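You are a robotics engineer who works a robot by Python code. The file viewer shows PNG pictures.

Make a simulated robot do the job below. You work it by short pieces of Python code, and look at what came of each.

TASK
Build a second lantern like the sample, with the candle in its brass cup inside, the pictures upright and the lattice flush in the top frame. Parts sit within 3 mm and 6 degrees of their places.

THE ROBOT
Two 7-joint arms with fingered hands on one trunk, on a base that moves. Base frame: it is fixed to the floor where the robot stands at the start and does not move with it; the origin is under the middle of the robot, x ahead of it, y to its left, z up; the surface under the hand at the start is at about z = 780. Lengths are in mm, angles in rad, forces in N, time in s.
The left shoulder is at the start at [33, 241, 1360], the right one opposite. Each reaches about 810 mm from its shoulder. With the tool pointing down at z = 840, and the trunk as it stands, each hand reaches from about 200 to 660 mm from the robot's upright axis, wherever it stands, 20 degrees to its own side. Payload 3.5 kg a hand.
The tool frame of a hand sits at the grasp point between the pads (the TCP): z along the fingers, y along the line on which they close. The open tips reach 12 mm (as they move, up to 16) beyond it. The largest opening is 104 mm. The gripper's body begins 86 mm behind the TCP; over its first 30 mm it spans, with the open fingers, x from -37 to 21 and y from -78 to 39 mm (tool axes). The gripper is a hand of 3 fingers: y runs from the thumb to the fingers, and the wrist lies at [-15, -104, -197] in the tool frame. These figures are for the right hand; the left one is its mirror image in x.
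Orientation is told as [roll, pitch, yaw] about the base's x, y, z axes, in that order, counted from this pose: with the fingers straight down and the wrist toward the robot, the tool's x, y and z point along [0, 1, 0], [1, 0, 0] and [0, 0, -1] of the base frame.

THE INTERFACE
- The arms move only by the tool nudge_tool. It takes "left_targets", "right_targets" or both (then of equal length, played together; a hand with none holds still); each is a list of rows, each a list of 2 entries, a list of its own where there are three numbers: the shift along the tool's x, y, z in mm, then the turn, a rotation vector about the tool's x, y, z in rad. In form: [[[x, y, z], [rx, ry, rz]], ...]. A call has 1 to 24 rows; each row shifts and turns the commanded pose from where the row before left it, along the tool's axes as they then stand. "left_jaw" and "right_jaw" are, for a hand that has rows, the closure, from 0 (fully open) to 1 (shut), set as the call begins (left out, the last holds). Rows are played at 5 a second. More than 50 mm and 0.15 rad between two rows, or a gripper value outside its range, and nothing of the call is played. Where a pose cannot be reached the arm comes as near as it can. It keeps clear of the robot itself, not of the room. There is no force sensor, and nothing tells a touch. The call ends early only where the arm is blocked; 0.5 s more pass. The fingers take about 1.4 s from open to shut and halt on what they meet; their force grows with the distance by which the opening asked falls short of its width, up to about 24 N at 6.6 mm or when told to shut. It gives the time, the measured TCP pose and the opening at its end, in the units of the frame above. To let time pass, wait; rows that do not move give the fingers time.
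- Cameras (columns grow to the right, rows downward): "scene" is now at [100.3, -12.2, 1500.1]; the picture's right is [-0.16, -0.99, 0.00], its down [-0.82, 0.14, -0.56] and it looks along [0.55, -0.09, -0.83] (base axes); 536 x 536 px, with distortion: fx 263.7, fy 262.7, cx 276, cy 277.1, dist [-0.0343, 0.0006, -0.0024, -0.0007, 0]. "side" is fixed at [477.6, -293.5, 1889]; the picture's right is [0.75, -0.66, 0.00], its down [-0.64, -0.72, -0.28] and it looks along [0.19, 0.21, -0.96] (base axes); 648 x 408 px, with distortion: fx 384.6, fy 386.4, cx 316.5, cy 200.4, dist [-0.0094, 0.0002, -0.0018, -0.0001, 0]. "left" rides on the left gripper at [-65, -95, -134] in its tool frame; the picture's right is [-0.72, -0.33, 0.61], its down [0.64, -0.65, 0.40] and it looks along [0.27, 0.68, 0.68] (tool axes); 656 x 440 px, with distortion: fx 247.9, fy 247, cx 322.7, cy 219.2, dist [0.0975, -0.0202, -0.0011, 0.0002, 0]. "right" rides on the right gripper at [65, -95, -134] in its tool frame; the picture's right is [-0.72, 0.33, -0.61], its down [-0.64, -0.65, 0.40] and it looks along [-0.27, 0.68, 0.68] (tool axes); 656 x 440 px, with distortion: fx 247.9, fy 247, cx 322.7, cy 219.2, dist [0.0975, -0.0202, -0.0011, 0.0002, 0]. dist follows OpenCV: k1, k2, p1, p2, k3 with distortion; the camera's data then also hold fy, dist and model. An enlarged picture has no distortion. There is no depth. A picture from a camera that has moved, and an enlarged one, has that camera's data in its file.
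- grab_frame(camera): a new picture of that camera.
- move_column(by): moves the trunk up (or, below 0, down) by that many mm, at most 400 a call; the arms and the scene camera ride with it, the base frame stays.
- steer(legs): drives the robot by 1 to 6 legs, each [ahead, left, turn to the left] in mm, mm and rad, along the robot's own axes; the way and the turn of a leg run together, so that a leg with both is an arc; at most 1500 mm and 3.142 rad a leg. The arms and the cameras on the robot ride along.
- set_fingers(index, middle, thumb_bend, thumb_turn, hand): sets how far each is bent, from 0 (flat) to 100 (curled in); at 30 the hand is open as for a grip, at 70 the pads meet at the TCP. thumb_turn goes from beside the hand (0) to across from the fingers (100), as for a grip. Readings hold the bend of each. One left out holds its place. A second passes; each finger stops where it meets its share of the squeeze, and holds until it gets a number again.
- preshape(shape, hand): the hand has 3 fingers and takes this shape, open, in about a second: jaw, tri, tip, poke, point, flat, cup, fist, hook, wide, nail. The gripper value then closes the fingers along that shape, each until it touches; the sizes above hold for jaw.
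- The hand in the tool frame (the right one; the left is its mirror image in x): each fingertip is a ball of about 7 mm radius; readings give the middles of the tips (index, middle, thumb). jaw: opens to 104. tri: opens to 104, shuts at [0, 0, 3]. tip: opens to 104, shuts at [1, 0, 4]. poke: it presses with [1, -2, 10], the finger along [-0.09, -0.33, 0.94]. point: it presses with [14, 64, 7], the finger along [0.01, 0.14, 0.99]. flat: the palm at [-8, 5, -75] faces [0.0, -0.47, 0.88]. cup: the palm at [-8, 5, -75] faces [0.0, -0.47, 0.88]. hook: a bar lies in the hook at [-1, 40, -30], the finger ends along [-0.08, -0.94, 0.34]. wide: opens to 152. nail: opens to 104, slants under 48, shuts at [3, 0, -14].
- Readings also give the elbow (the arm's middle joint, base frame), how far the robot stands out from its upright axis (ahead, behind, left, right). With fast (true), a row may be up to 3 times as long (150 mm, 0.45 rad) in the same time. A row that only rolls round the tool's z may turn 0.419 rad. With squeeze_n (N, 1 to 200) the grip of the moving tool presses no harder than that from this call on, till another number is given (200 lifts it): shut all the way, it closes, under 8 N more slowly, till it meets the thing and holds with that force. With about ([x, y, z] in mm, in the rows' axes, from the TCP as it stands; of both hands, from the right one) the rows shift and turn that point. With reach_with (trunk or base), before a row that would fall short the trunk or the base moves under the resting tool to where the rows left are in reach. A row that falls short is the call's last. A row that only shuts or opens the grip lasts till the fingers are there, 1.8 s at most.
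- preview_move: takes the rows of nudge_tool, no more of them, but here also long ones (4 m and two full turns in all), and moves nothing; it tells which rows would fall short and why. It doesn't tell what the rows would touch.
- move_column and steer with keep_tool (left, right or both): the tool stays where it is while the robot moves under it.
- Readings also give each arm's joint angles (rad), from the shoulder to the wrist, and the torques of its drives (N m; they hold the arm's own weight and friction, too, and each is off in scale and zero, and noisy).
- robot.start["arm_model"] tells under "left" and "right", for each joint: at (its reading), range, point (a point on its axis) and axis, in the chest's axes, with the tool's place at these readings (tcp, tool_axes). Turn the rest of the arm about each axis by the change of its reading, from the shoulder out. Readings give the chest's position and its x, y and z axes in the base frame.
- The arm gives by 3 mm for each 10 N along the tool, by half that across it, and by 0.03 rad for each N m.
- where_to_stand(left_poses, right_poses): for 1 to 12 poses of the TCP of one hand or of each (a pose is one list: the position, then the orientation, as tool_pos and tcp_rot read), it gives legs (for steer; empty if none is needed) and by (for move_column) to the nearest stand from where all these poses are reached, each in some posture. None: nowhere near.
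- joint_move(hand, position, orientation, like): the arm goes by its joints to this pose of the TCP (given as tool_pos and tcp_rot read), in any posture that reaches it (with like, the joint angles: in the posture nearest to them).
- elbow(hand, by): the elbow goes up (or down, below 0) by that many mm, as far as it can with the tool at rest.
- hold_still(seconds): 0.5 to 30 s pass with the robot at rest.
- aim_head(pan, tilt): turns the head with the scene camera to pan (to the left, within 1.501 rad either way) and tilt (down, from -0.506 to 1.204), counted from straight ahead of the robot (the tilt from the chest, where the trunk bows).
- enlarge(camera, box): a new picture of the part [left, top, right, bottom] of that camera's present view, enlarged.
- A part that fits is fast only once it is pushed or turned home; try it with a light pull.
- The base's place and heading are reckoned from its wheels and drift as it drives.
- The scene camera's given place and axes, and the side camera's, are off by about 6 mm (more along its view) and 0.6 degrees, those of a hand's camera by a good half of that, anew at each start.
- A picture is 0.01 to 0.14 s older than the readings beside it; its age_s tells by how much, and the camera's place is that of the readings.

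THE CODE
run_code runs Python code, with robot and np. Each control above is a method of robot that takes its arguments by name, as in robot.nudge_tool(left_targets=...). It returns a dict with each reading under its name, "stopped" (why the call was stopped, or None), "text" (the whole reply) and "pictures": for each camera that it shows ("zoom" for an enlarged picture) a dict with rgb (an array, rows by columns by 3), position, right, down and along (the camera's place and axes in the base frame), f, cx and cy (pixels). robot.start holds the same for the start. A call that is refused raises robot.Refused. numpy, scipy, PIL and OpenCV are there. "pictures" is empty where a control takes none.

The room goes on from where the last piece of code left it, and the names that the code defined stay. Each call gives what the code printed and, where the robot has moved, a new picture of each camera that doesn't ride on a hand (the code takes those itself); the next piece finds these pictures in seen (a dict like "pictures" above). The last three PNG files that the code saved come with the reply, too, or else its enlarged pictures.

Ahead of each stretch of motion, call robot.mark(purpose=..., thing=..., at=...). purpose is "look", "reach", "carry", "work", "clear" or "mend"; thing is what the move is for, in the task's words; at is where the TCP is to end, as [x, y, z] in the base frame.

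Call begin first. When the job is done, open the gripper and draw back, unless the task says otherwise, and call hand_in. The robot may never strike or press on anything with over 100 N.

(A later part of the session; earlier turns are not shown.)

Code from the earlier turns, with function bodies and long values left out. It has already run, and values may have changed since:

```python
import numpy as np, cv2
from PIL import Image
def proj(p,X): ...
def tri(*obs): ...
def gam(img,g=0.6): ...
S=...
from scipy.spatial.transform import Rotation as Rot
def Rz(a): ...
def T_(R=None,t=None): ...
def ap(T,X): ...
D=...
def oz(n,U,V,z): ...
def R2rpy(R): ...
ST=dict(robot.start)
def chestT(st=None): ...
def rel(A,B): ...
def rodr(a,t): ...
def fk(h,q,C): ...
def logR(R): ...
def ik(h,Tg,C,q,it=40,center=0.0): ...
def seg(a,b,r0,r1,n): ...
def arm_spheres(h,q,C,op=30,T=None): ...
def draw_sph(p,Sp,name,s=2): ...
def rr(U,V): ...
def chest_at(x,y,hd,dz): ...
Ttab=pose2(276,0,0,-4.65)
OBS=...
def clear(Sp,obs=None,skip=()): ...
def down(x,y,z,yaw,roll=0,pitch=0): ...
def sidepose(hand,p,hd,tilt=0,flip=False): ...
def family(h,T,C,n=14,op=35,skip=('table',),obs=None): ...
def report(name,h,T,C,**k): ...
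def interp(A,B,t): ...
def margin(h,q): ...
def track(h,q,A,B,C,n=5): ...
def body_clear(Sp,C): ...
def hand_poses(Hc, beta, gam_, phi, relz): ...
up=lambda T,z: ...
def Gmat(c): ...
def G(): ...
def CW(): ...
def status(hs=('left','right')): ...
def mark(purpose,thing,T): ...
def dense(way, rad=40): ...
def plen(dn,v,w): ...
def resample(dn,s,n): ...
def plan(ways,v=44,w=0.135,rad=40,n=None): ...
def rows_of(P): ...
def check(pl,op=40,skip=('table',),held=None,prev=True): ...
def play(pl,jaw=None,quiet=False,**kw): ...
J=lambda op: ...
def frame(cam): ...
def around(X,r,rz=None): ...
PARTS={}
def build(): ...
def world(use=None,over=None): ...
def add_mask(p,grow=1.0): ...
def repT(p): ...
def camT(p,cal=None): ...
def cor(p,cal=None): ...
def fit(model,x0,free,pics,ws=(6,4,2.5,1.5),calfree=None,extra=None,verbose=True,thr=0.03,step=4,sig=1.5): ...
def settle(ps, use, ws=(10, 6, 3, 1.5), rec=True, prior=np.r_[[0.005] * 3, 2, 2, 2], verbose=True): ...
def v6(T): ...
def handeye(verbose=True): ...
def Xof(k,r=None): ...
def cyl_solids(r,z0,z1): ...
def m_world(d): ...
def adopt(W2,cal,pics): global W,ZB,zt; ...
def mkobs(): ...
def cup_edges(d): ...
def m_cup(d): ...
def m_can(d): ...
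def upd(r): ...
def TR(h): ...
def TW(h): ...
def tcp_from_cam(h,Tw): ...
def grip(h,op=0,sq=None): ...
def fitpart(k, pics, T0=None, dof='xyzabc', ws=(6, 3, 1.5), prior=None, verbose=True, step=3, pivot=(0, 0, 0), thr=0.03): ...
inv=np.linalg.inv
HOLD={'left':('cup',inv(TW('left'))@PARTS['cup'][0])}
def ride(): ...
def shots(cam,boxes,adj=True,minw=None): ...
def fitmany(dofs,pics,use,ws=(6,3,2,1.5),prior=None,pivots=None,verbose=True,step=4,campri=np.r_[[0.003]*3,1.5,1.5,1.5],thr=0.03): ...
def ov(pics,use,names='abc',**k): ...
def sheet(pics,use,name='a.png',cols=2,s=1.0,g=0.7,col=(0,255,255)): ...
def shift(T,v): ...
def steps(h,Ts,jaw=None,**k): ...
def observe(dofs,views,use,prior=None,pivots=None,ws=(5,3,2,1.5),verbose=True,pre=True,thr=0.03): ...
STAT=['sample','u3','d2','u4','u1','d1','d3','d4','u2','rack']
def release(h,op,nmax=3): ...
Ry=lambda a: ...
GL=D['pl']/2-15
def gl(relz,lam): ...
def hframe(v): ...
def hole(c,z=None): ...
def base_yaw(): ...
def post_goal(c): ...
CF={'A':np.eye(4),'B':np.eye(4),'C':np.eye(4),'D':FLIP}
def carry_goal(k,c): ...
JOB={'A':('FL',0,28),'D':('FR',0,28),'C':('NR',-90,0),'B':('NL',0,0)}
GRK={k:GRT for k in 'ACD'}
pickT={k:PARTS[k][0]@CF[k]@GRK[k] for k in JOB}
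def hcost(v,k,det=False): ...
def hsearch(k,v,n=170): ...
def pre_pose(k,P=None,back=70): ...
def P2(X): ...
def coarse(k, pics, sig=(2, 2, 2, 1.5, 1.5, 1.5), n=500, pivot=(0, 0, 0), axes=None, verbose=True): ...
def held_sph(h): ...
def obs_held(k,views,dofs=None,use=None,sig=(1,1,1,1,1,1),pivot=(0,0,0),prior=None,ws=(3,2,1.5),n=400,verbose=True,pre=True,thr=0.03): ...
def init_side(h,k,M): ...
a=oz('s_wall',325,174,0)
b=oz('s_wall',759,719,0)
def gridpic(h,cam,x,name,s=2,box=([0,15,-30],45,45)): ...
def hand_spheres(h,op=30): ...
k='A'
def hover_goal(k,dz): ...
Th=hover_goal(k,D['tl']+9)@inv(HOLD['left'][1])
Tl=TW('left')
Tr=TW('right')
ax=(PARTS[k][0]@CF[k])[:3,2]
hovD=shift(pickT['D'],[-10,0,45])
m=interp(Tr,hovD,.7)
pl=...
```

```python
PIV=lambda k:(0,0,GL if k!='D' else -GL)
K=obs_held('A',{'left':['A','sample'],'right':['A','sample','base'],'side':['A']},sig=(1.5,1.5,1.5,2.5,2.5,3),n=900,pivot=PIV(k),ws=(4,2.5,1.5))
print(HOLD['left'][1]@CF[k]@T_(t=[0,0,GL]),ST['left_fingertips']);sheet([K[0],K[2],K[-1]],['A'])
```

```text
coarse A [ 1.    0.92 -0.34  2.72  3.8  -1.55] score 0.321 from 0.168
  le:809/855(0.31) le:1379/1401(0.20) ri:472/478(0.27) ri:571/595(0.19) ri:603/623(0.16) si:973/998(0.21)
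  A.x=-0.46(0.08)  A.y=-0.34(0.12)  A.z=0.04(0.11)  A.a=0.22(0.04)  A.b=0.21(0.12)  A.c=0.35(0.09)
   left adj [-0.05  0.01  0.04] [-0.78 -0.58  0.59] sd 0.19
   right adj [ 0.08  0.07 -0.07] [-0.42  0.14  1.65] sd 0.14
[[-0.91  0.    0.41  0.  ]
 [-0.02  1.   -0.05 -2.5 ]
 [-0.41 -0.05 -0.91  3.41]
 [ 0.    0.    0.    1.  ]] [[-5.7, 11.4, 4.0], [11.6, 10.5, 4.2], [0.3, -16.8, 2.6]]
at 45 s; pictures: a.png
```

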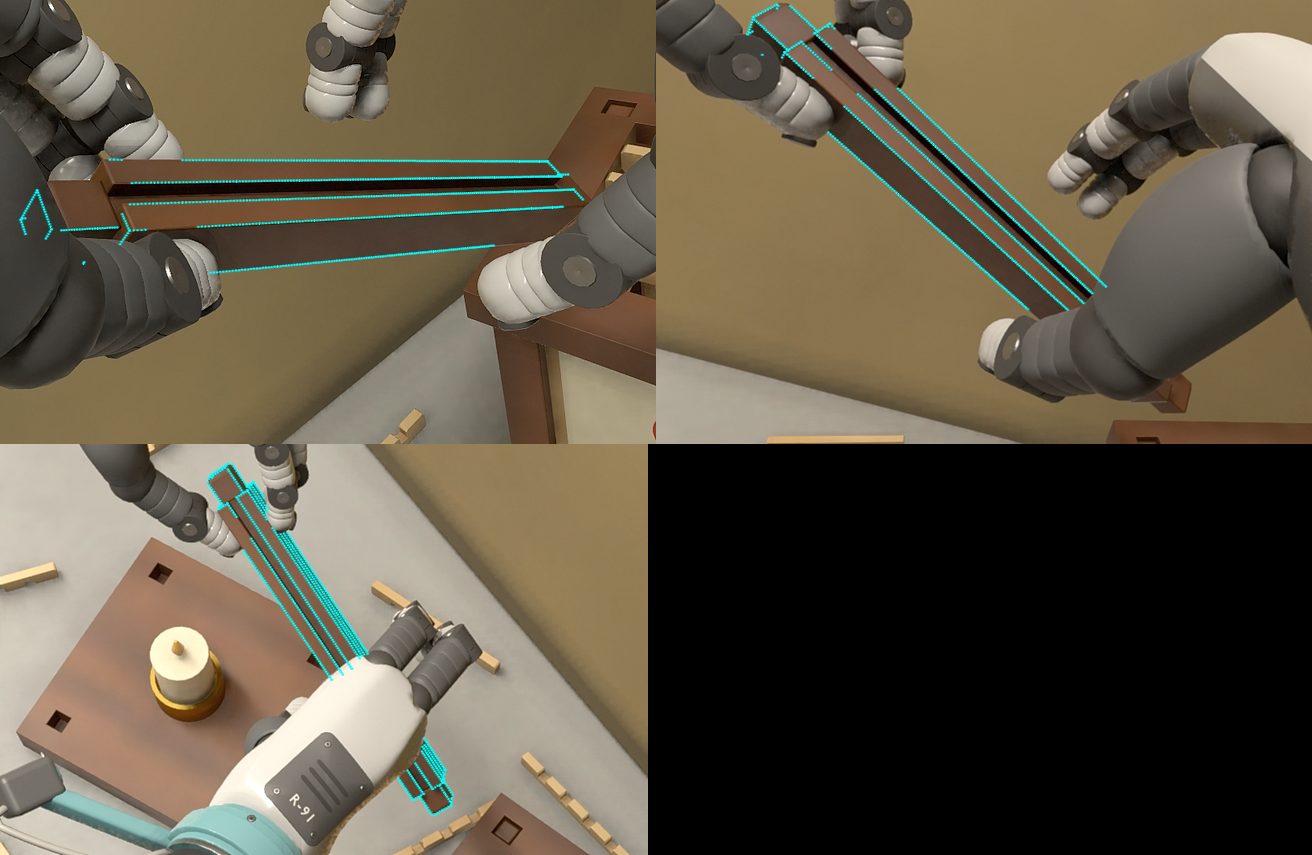

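```python
def blendM(k,t):
    Mn=inv(gl(*JOB[k][1:]))@inv(CF[k]);Mn[1,3]-=2.5;pv=T_(t=PIV(k))
    return interp(Mn@pv,HOLD['left'][1]@pv,t)@inv(pv)
HOLD['left']=(k,blendM(k,0.4))
Th=hover_goal(k,D['tl']+9)@inv(HOLD['left'][1]);Tl=TW('left');Tr=TW('right')
pl=plan({'left':[shift(Tl,ax*40),shift(Th,[0,0,130]),Th],'right':[Tr@T_(t=[0,0,-55]),m,hovD]},rad={'left':[20,60],'right':[25,80]})
check(pl,op=54,held={'left':held_sph('left')})
mark('carry','post',Th);play(pl)
STAT+=['candle','cup']
def post_views(k,c): 
    hb=around(hole(c)+[0,0,12],22,25)
    return {'left':[k,hb,'base'],'side':[k,hb,'base'],'scene':[k,hb,'base','sample']}
def post_err(k,c):
    Gp=hover_goal(k,0);P=PARTS[k][0];Bq=PARTS['base'][0][:3,:3];sgn=-1 if k=='D' else 1
    tip=ap(P,[0,0,-sgn*(D['pl']/2+D['tl'])])-hole(c);rot=np.degrees(logR(P[:3,:3]@Gp[:3,:3].T))
    print(k,'tip-hole',tip,'rot err',rot,'top off',ap(P,[0,0,sgn*D['pl']/2])-hole(c)-[0,0,D['pl']]);return tip,rot
K=obs_held(k,post_views(k,'FL'),dofs={'base':'xyc'},sig=(1,1,1,1.5,1.5,2),n=700,pivot=PIV(k),ws=(4,2.5,1.5))
post_err(k,'FL');print(HOLD['left'][1]@CF[k]@T_(t=[0,0,GL]),ST['left_fingertips']);sheet([K[0],K[1],K[3],K[-4]],[k,'base'])
```

```text
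left 16 rows; clear (100.0, 'candle', 15, 15) held (-1.7, 'base', 0, 15) ikerr 0.0 margin 0.47 elbow z 1077 [ 1.35  0.5  -0.66  1.09  1.3  -1.33 -1.26]
right 16 rows; clear (14.3, 'wall', 19, 15) held - ikerr 0.0 margin 0.23 elbow z 1024 [ 1.02  0.77 -0.72  1.25  0.69 -1.1   0.55]
every row is in reach
left at [739.44 260.59 983.61] [ 26.44   1.23 -71.47] err [-0.06  0.02 -0.52] [ 0.11 -0.02  0.08] open 12.6 elb [378.4, 325.9, 1065.1]
right at [ 803.39 -373.51  838.35] [ 0.32 -0.07 -4.61] err [-5.04  0.79  0.11] [ 0.31 -0.09  0.15] open 52.4 elb [437.0, -465.4, 1011.2]
  coarse A [-0.75  0.06 -0.03 -1.06  0.47 -0.46] score 0.186 from 0.164
  le:326/842(0.27) le:413/926(0.24) le:1053/1322(0.16) si:460/639(0.23) si:667/843(0.21) si:1171/1262(0.12) sc:702/983(0.49) sc:977/1182(0.25) sc:1048/1172(0.25) sc:1406/1432(0.16)
  A.x=0.03(0.14)  A.y=0.20(0.10)  A.z=0.34(0.17)  A.a=0.06(0.04)  A.b=0.28(0.06)  A.c=0.21(0.16)  base.x=-0.03(0.03)  base.y=0.04(0.03)  base.c=-0.01(0.02)
   left adj [ 0.21 -0.12  0.03] [ 1.8   0.6  -0.52] sd 0.21
   scene adj [-0.01  0.02 -0.01] [-0.11  0.18  0.42] sd 0.16
A tip-hole [-0.01  5.08  9.23] rot err [ 1.28  0.05 -0.12] top off [ 0.15  0.94 22.94]
[[-0.9  -0.01  0.44  1.64]
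 [-0.01  1.    0.   -2.54]
 [-0.44 -0.   -0.9   3.45]
 [ 0.    0.    0.    1.  ]] [[-6.3, 11.4, 4.4], [9.2, 6.6, 2.1], [0.4, -15.6, 2.0]]
at 49 s; pictures: scene, side, a.png
```

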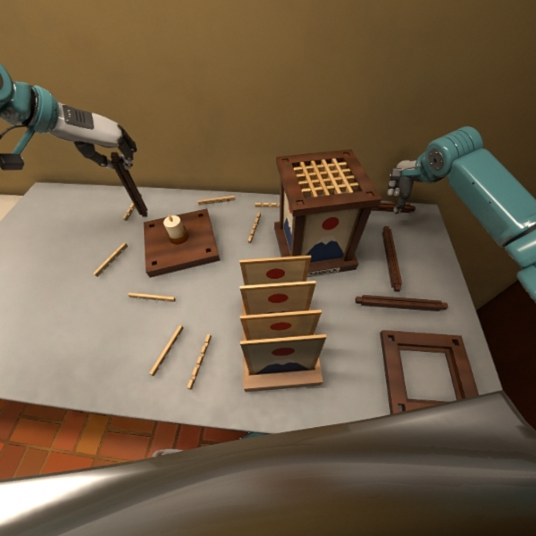

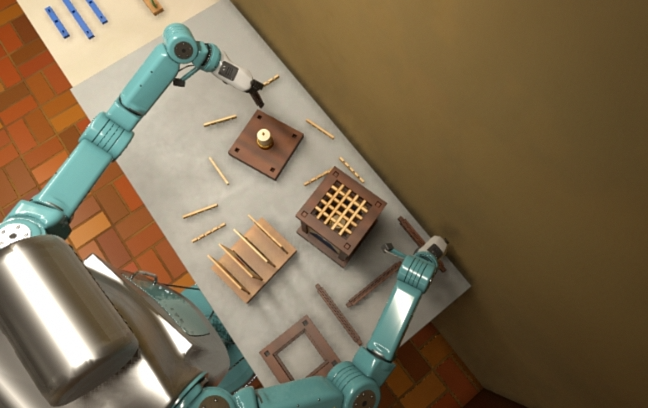

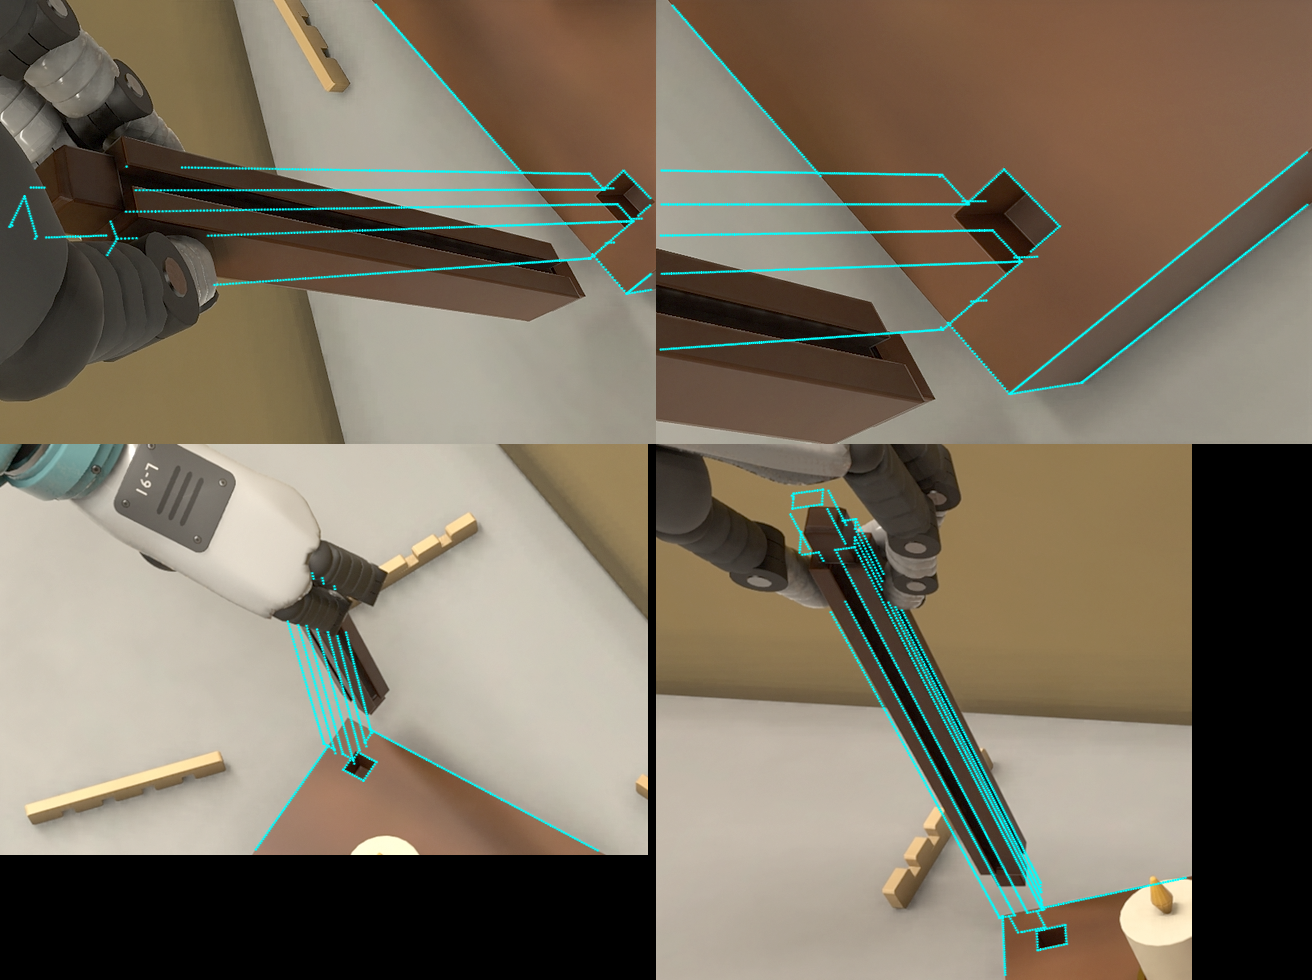

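```python
P=PARTS[k][0];pv=ap(P,PIV(k))
s_=[p for p in K if p['cam']=='side'][0];l_=K[0];c_=K[-4]
X,e=tri((cor(l_),557,297),(cor(c_),1003-656,880-444),(cor(s_),372,698-444));print(X,e)
a=(pv-X)/np.linalg.norm(pv-X);v=np.cross(P[:3,2],a);R=Rot.from_rotvec(v/np.linalg.norm(v)*np.arcsin(np.linalg.norm(v))).as_matrix()
PARTS[k][0]=T_(R,pv-R@pv)@P
coarse(k,K,sig=(2,2,2,2,2,5),pivot=PIV(k),n=1500);coarse(k,K,sig=(1,1,1,1,1,3),pivot=PIV(k),n=700)
fitmany({k:'xyzabc'},K,STAT+['base'],ws=(4,2.5,1.5),prior={k:2},pivots={k:PIV(k)})
post_err(k,'FL');print(HOLD['left'][1]@CF[k]@T_(t=[0,0,GL]))
Tg=TW('left');pp=shots('left',[ap(Tg,around([0,0,0],22))])+shots('scene',[ap(Tg,around([0,0,0],22))],minw=50)
sheet([K[0],s_,c_],[k],'a.png');sheet(pp,None,'b.png',g=.5,s=1.3)
```

```text
[768.5  286.67 812.92] [1.7673639355399662, 2.8636346754953568, 1.8744662607272429]
  coarse A [ 3.49  2.36 -0.08  0.05  0.4  -9.62] score 0.311 from 0.211
  coarse A [-0.12  0.64  0.12 -0.2  -0.06 -1.16] score 0.322 from 0.319
  le:794/833(0.22) le:783/854(0.53) le:1264/1290(0.18) si:580/587(0.23) si:778/788(0.20) si:1198/1202(0.12) sc:858/869(0.38) sc:1098/1109(0.24) sc:1086/1099(0.27) sc:1232/1256(0.18)
  A.x=-0.30(0.09)  A.y=0.36(0.08)  A.z=-0.56(0.10)  A.a=-0.13(0.03)  A.b=-0.20(0.04)  A.c=0.53(0.13)
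   left adj [ 0.17 -0.15  0.08] [ 1.99  0.24 -0.6 ] sd 0.17
   scene adj [-0.    0.02 -0.02] [-0.13  0.21  0.37] sd 0.17
A tip-hole [25.91 19.66 11.62] rot err [  8.29  -8.94 -10.41] top off [-5.   -4.17 21.21]
[[-0.94 -0.2   0.26 -1.97]
 [-0.19  0.98  0.05 -0.08]
 [-0.26 -0.   -0.96  3.17]
 [ 0.    0.    0.    1.  ]]
at 49 s; pictures: a.png, b.png
```

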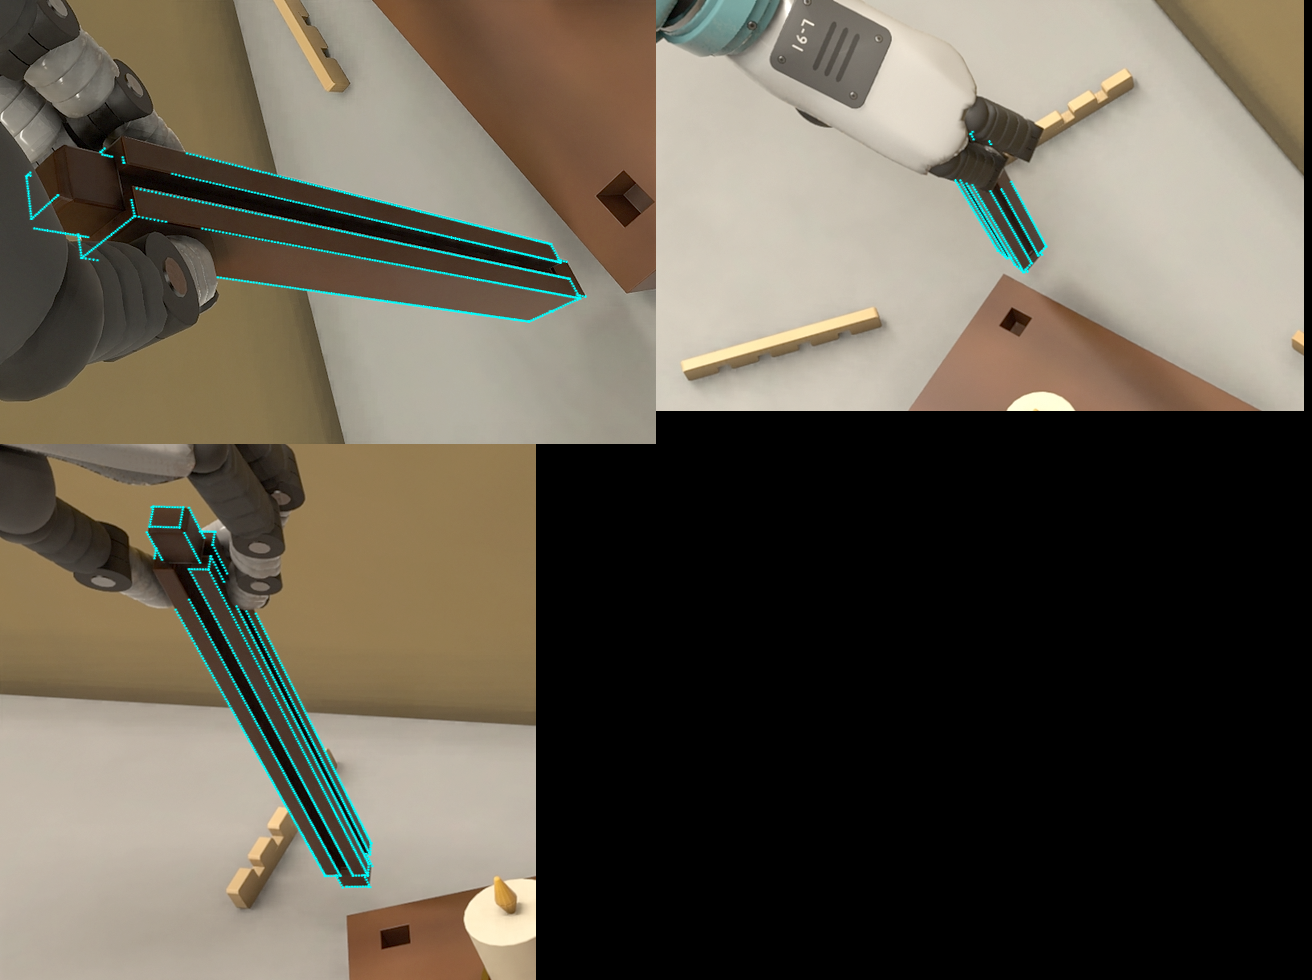

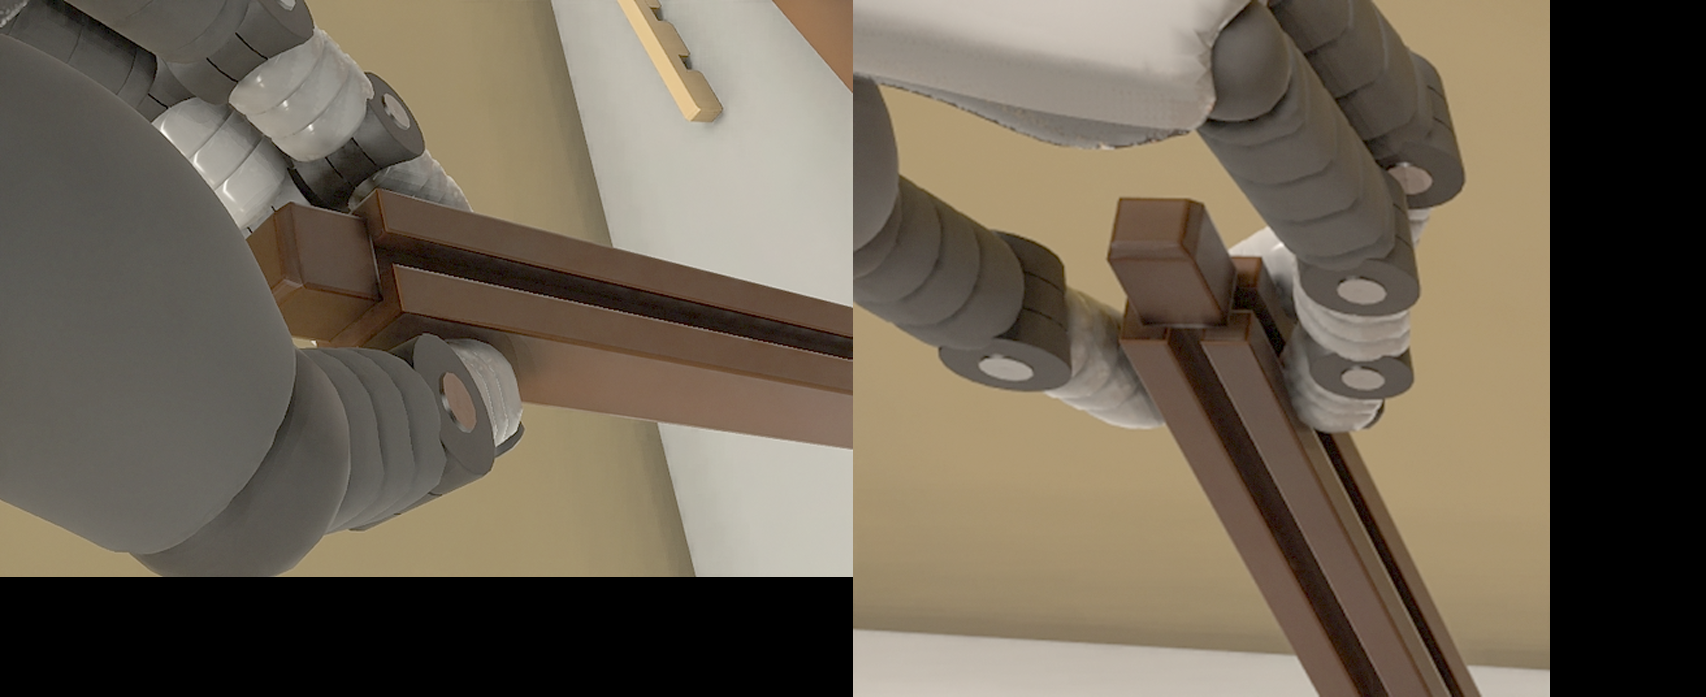

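```python
Th=hover_goal(k,D['tl']+5)@inv(HOLD['left'][1]);print(Th[:3,3],np.degrees(R2rpy(Th[:3,:3])))
pl=plan({'left':[Th]},w=0.07,v=20);check(pl,op=18)
Tf=hover_goal(k,-3)@inv(HOLD['left'][1]);check(plan({'left':[Th,Tf]}),op=18)
```

```text
[741.79 264.38 981.04] [ 15.01  -2.79 -60.79]
left 4 rows; clear (104.7, 'candle', 15, 0) held - ikerr 0.0 margin 0.59 elbow z 1068 [ 1.38  0.4  -0.53  0.91  1.2  -1.42 -1.12]
every row is in reach
left 3 rows; clear (87.2, 'candle', 15, 2) held - ikerr 0.0 margin 0.59 elbow z 1071 [ 1.34  0.4  -0.53  0.91  1.19 -1.39 -1.14]
every row is in reach
at 49 s; pictures: scene, side
```

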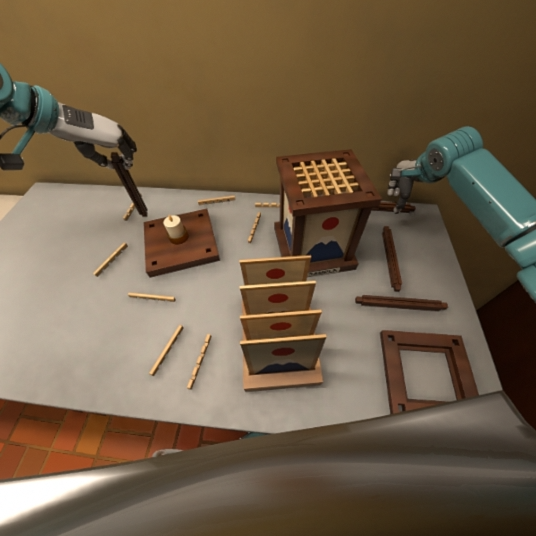

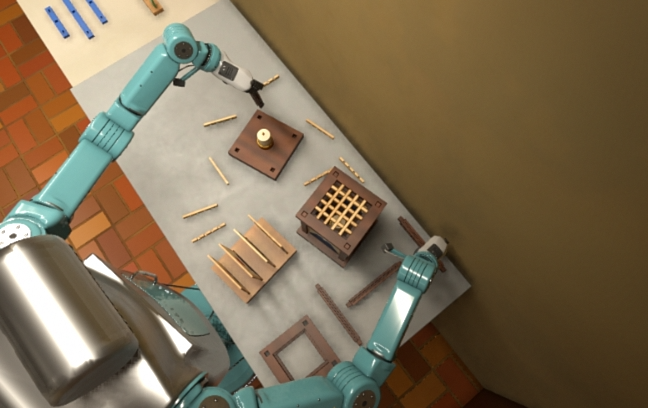

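```python
mark('carry','post',Th);play(pl)
def meas_post(k,c,big=False,verbose=False):
    K=obs_held(k,post_views(k,c),dofs={'base':'xyc'},sig=(1.5,1.5,1.5,3,3,4) if big else (1,1,1,1.2,1.2,2),n=1200 if big else 600,pivot=PIV(k),ws=(4,2.5,1.5),verbose=verbose)
    print('fit med %.2f n %d'%(fit.med,fit.n),ST['left_fingertips']);t,r=post_err(k,c)
    s_=[p for p in K if p['cam']=='side'];c_=[p for p in K if p['cam']=='scene']
    sheet([K[0],K[1],s_[min(1,len(s_)-1)],c_[min(1,len(c_)-1)]],[k,'base']);return t,r,K
t,r,K=meas_post(k,'FL',True,True)
```

```text
left at [743.64 262.89 981.81] [ 15.04  -2.67 -60.59] err [ 1.85 -1.49  0.77] [0.12 0.04 0.21] open 11.6 elb [391.4, 313.8, 1083.3]
  coarse A [-0.22  0.22 -0.2   0.21 -2.17 -0.27] score 0.317 from 0.227
  le:852/914(0.28) le:858/937(0.46) le:1236/1247(0.21) si:731/736(0.20) si:930/935(0.22) si:1279/1281(0.13) sc:965/979(0.37) sc:1176/1194(0.28) sc:1188/1208(0.24) sc:1406/1433(0.17)
  A.x=-0.75(0.08)  A.y=-0.09(0.09)  A.z=-0.20(0.10)  A.a=-0.02(0.03)  A.b=-0.43(0.03)  A.c=-0.39(0.09)  base.x=-0.00(0.03)  base.y=-0.02(0.03)  base.c=-0.03(0.02)
   left adj [ 0.02 -0.11  0.08] [0.71 0.67 0.17] sd 0.17
   scene adj [-0.    0.01 -0.01] [-0.12  0.26  0.16] sd 0.15
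fit med 0.22 n 10621 [[-6.4, 11.3, 4.6], [10.1, 5.8, 2.0], [0.4, -15.6, 2.0]]
A tip-hole [-3.7  -2.42  5.08] rot err [-0.76  1.42 -0.63] top off [ 0.92  0.01 18.76]
at 50 s; pictures: scene, side, a.png
```

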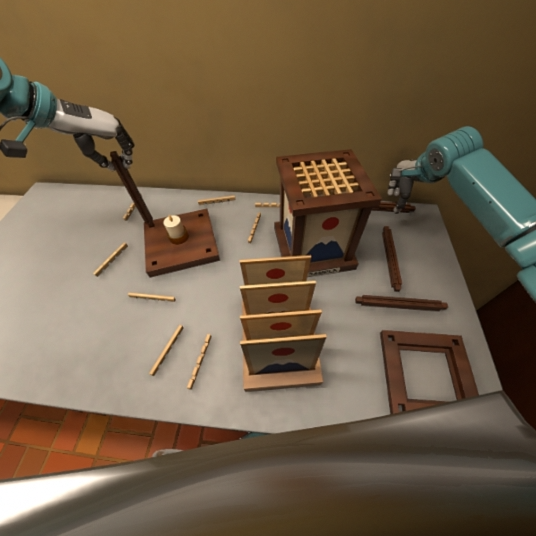

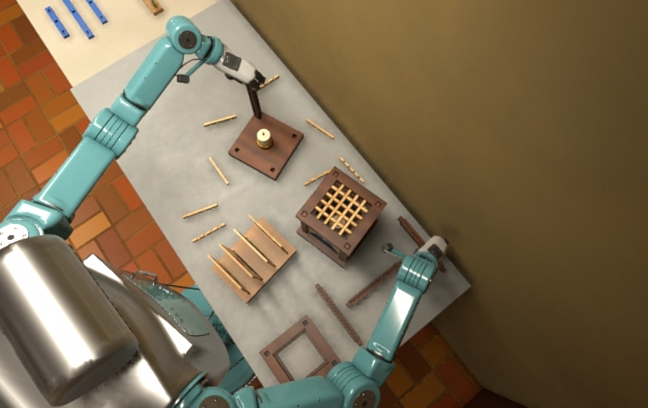

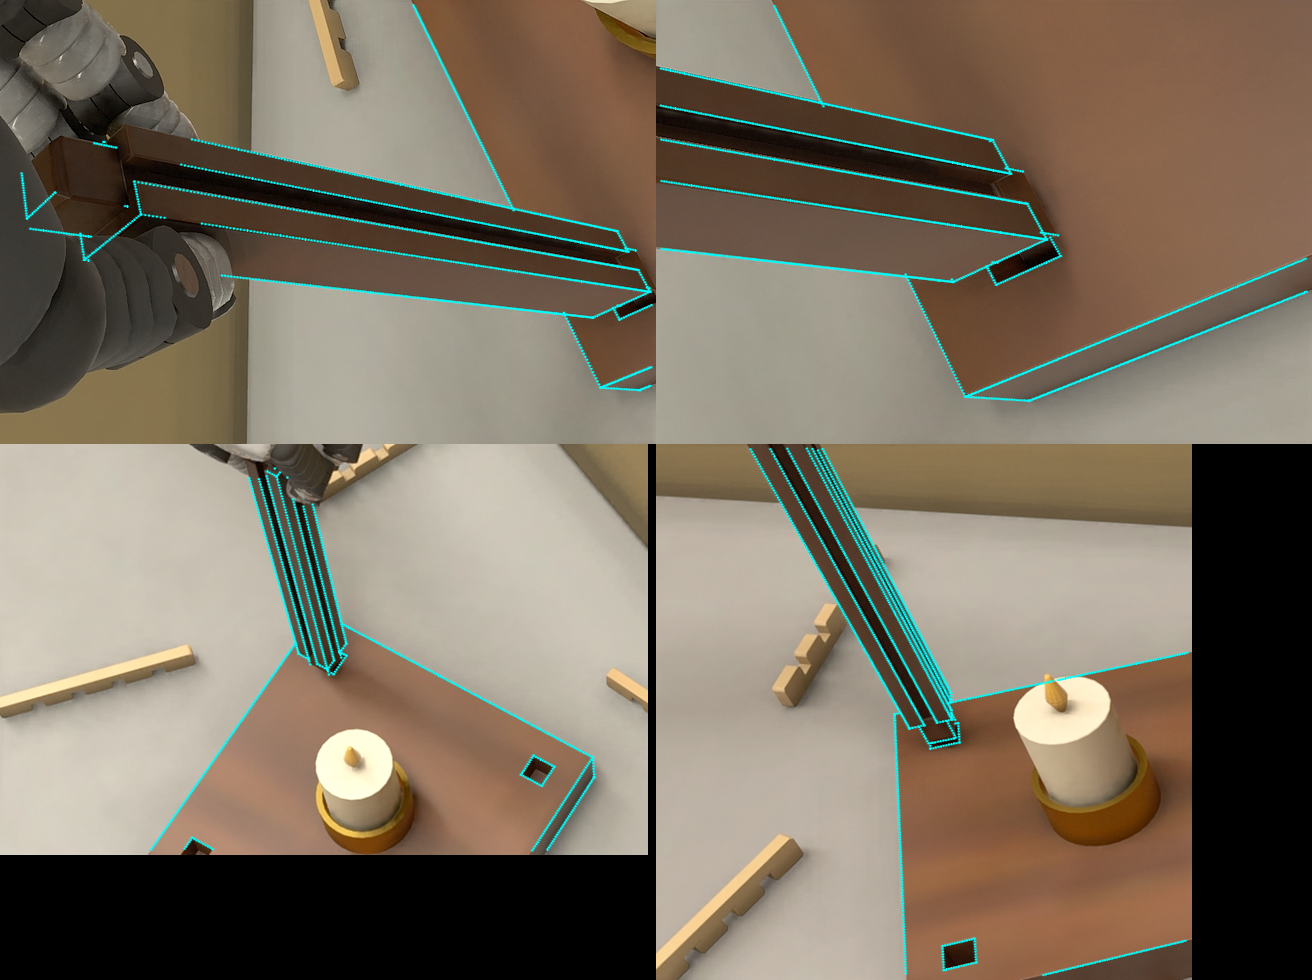

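```python
T=TW('left');tq0=np.array(ST['left_joint torques'])
Ts=[shift(T,[-t[0],-t[1],z]) for z in (-1.5,-3.5,-6,-9)]
mark('carry','post',Ts[-1]);steps('left',Ts);print(np.array(ST['left_joint torques'])-tq0)
t,r,K=meas_post(k,'FL')
```

```text
left at [747.24 264.29 976.51] [ 15.44  -2.78 -60.81] err [ 0.64 -2.15  4.  ] [ 0.01 -0.23 -0.01] open 10.9 elb [396.6, 311.3, 1087.3]
[-2.76 -0.55 -1.36 -2.1  -0.44 -0.42 -0.02]
fit med 0.23 n 10515 [[-5.0, 12.3, 4.6], [10.4, 5.9, 1.5], [0.4, -13.8, 2.4]]
A tip-hole [7.47 4.28 0.21] rot err [ 1.01 -0.91  0.56] top off [ 4.54  1.01 13.92]
at 51 s; pictures: scene, side, a.png
```

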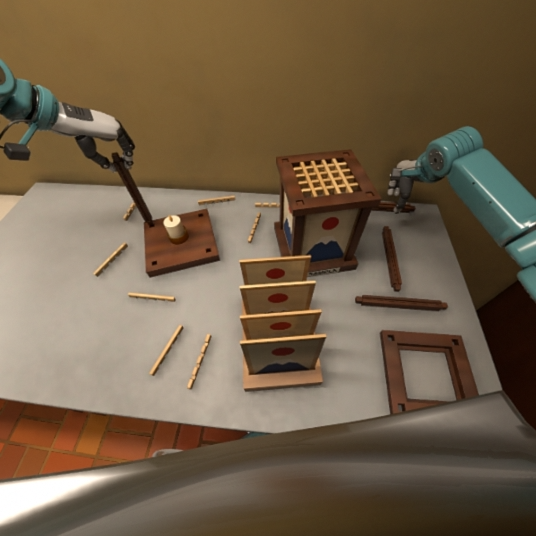

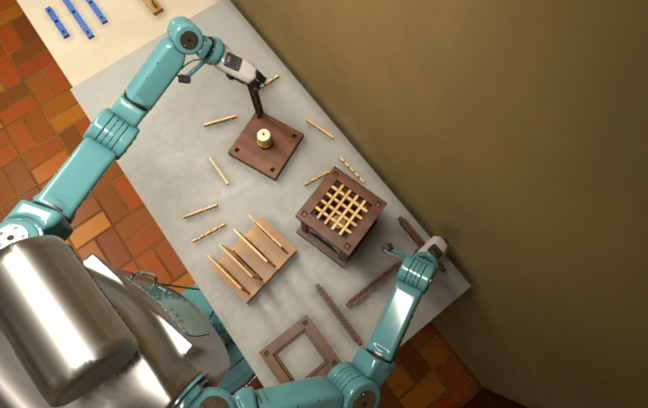

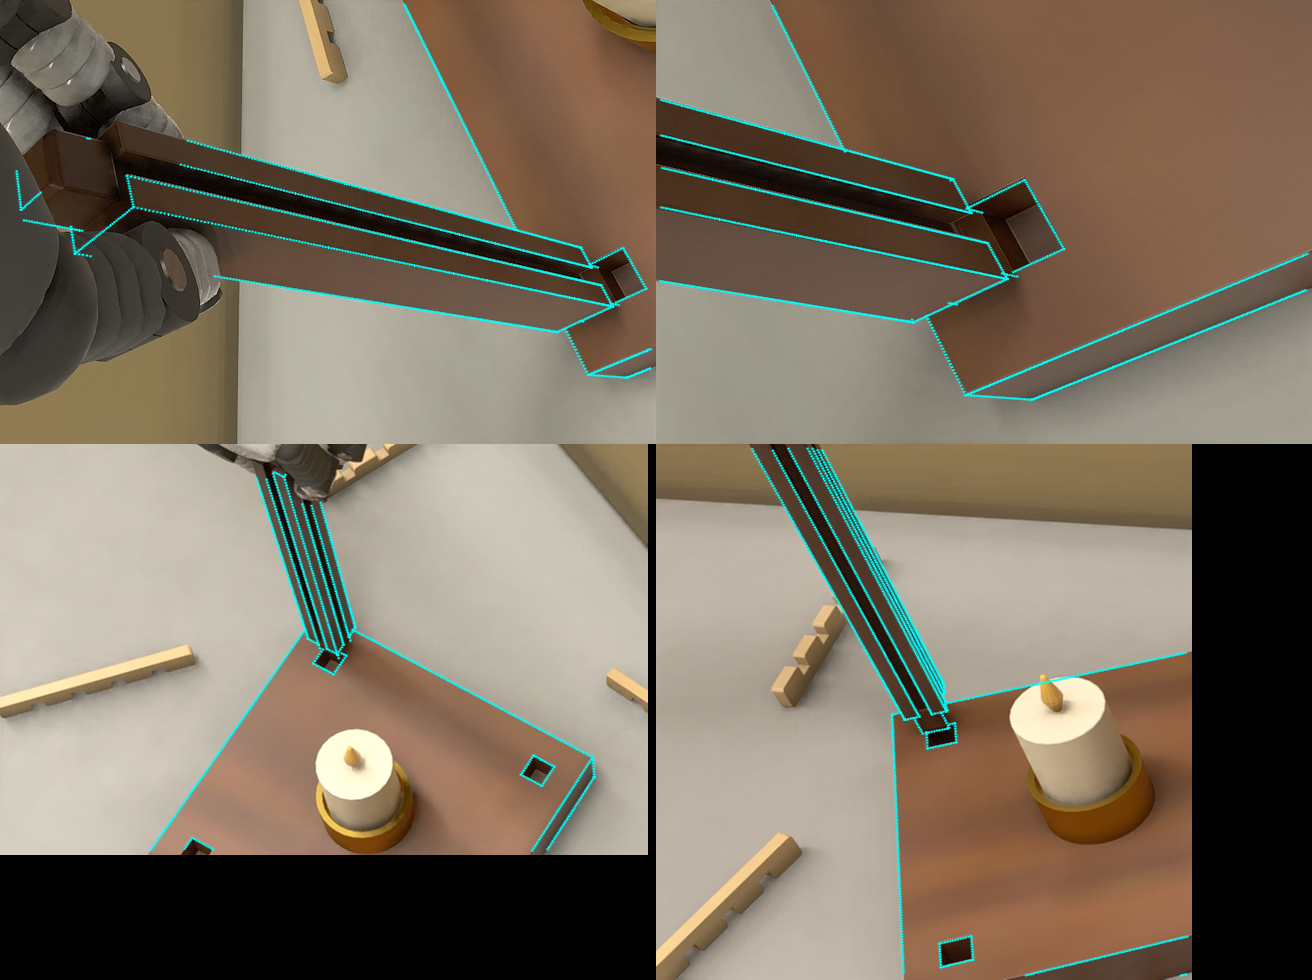

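```python
mark('mend','post',TW('left'))
grip('left',11.5,200)
T=TW('left');steps('left',[shift(T,[0,0,3.5]),shift(T,[0,0,7])])
t,r,K=meas_post(k,'FL',True);print(HOLD['left'][1]@CF[k]@T_(t=[0,0,GL]))
```

```text
left opening 11.7 tips [[-5.8, 13.6, 5.0], [11.1, 7.5, 2.1], [0.1, -16.5, 3.2]] bend [64.0, 71.0, 63.0, 100.0] t 51.8
left at [746.84 264.89 978.61] [ 15.21  -2.5  -60.81] err [-0.8  0.1 -1.7] [0.1  0.06 0.  ] open 11.9 elb [395.0, 310.5, 1086.9]
fit med 0.22 n 10288 [[-4.3, 12.9, 5.0], [10.8, 6.3, 2.4], [0.4, -16.3, 2.9]]
A tip-hole [9.99 8.17 5.14] rot err [ 2.21 -2.34  1.22] top off [ 2.51  0.95 18.6 ]
[[-0.96 -0.18  0.21 -2.59]
 [-0.17  0.98  0.06 -0.38]
 [-0.22  0.02 -0.98  1.06]
 [ 0.    0.    0.    1.  ]]
at 53 s; pictures: scene, side, a.png
```

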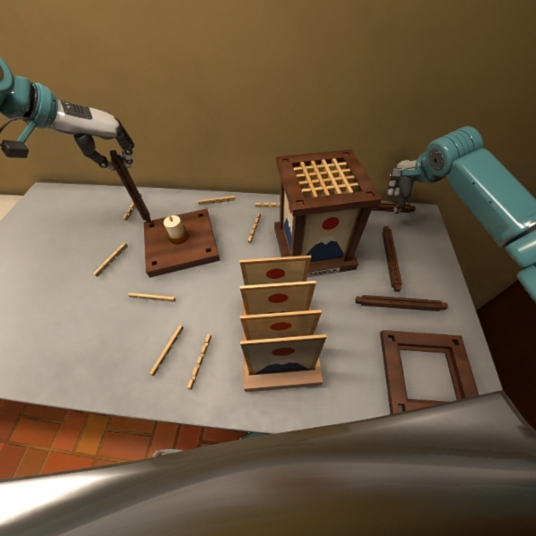

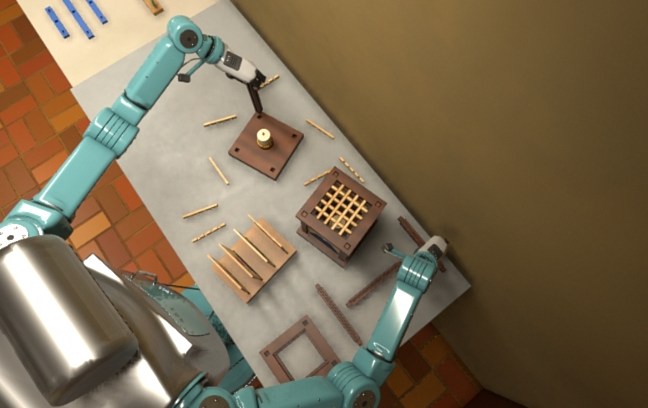

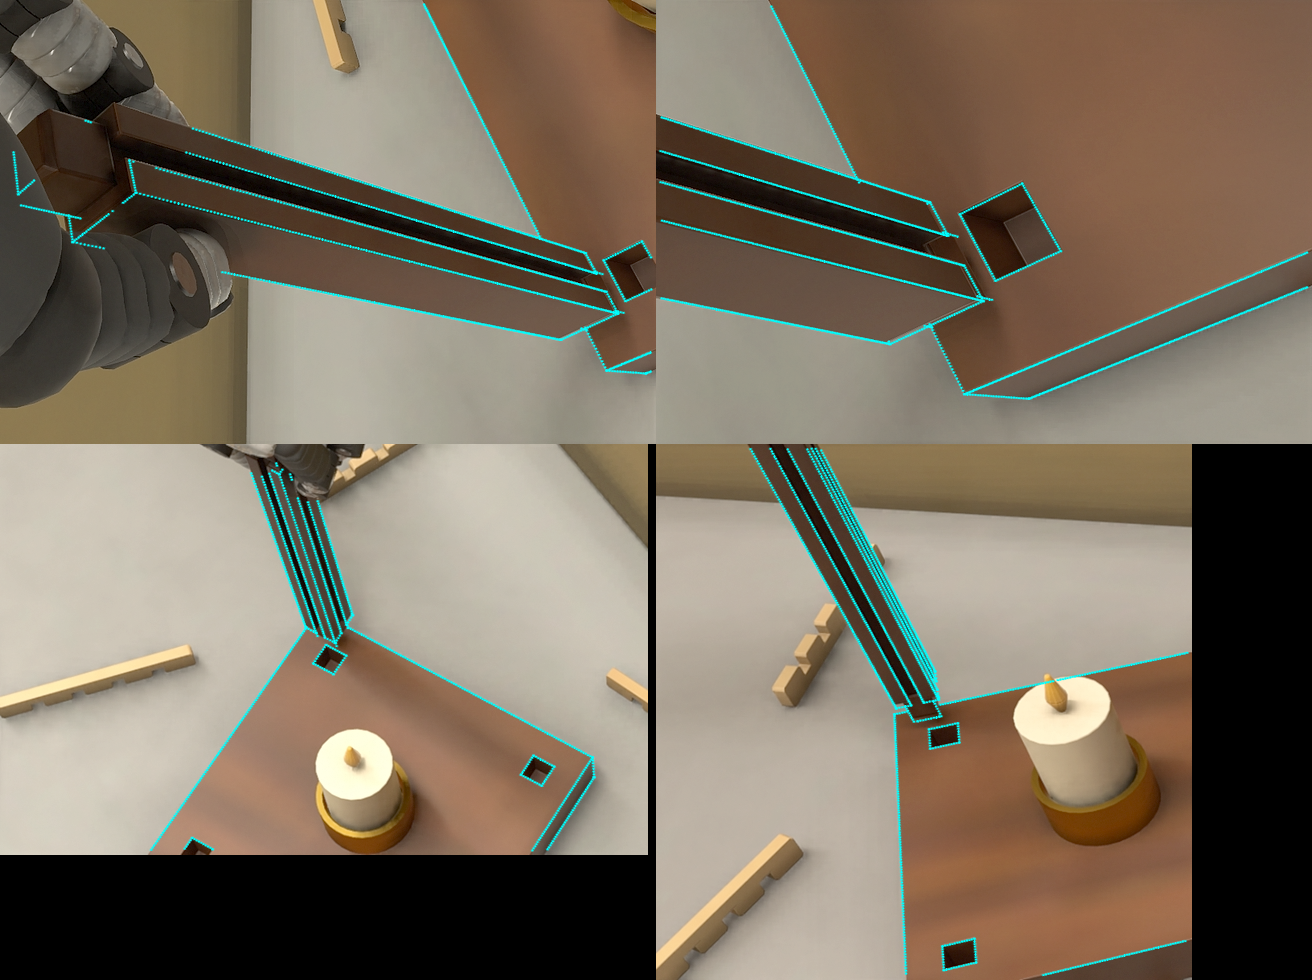

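```python
Th=hover_goal(k,D['tl']+2.5)@inv(HOLD['left'][1]);T=TW('left')
mark('carry','post',Th);steps('left',[interp(T,Th,.5),Th])
t,r,K=meas_post(k,'FL');print(HOLD['left'][1]@CF[k]@T_(t=[0,0,GL]),ST['time_s'])
```

```text
left at [743.24 263.59 976.11] [ 11.77  -3.76 -62.13] err [ 0.19 -1.   -0.47] [-0.44  0.28 -0.21] open 11.2 elb [402.2, 306.7, 1096.1]
fit med 0.22 n 10578 [[-6.5, 12.9, 4.7], [10.8, 6.3, 2.4], [1.1, -13.7, 2.3]]
A tip-hole [1.74 5.05 4.81] rot err [ 1.96 -0.35 -1.62] top off [ 0.52 -1.25 18.45]
[[-0.96 -0.21  0.18 -2.2 ]
 [-0.2   0.98  0.09  0.71]
 [-0.2   0.05 -0.98 -0.79]
 [ 0.    0.    0.    1.  ]] 53.8
at 54 s; pictures: scene, side, a.png
```

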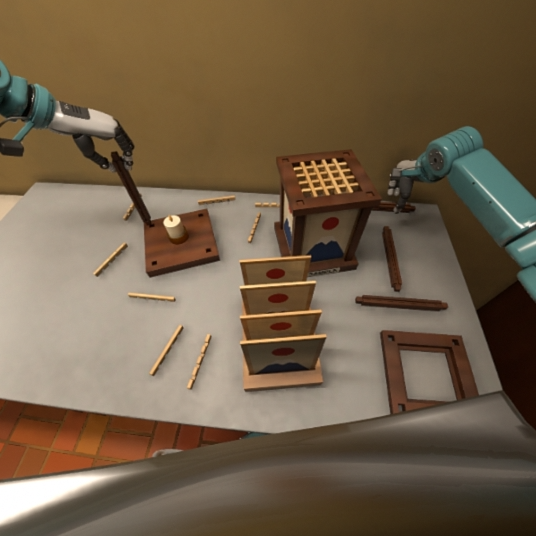

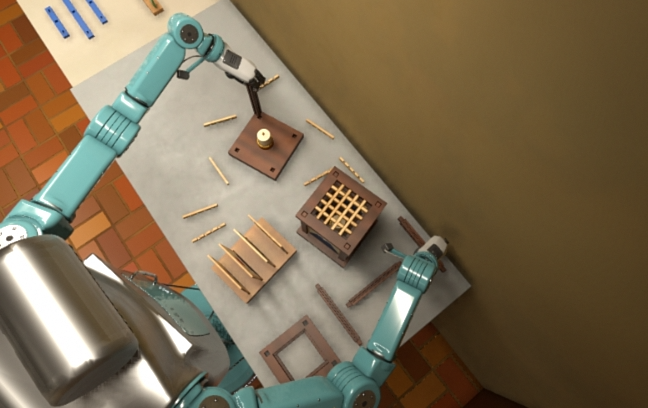

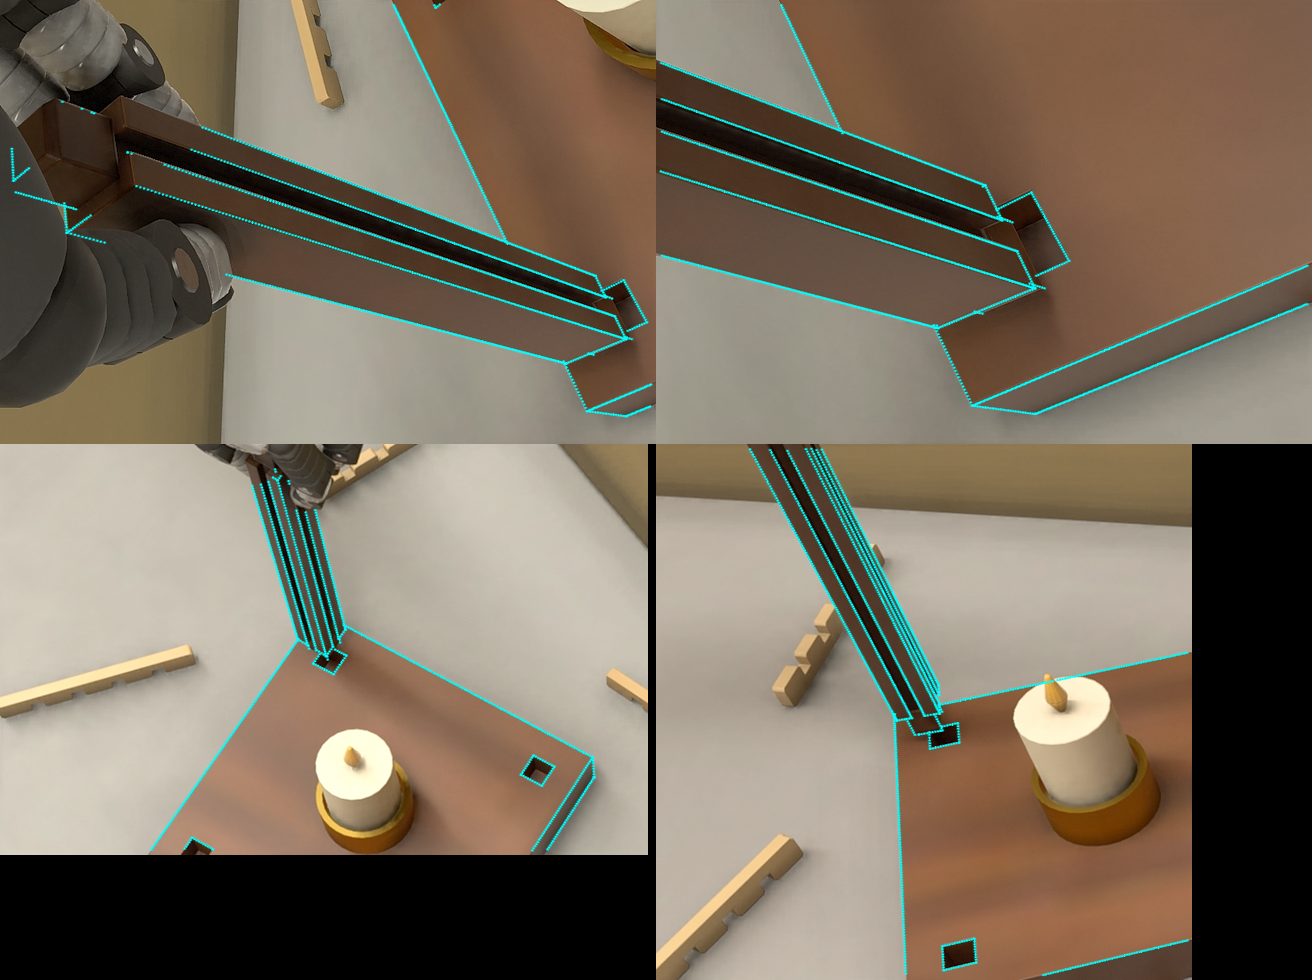

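```python
T=TW('left');tq0=np.array(ST['left_joint torques']);dx,dy=-t[0]-0.2,-t[1]-1.0
Ts=[shift(T,[dx,dy,-3]),shift(T,[dx,dy,-8])]
mark('carry','post',Ts[-1]);steps('left',Ts);print(np.array(ST['left_joint torques'])-tq0)
t,r,K=meas_post(k,'FL');print(HOLD['left'][1]@CF[k]@T_(t=[0,0,GL]),ST['time_s'])
```

```text
left at [742.14 257.6  968.41] [ 11.83  -3.7  -61.9 ] err [ 0.82 -1.06 -0.41] [0.04 0.15 0.26] open 12.1 elb [399.4, 306.5, 1084.0]
[-1.41  0.7  -0.23 -0.46 -0.07 -0.12 -0.02]
fit med 0.22 n 9668 [[-6.5, 12.9, 4.7], [10.7, 7.6, 2.6], [-0.1, -16.5, 2.8]]
A tip-hole [ 0.66 -9.15 -1.93] rot err [-1.23 -0.74  1.42] top off [-1.77 -5.2  11.77]
[[-0.97 -0.15  0.21 -1.7 ]
 [-0.15  0.99  0.04 -0.58]
 [-0.21  0.01 -0.98 -1.97]
 [ 0.    0.    0.    1.  ]] 54.7
at 55 s; pictures: scene, side, a.png
```

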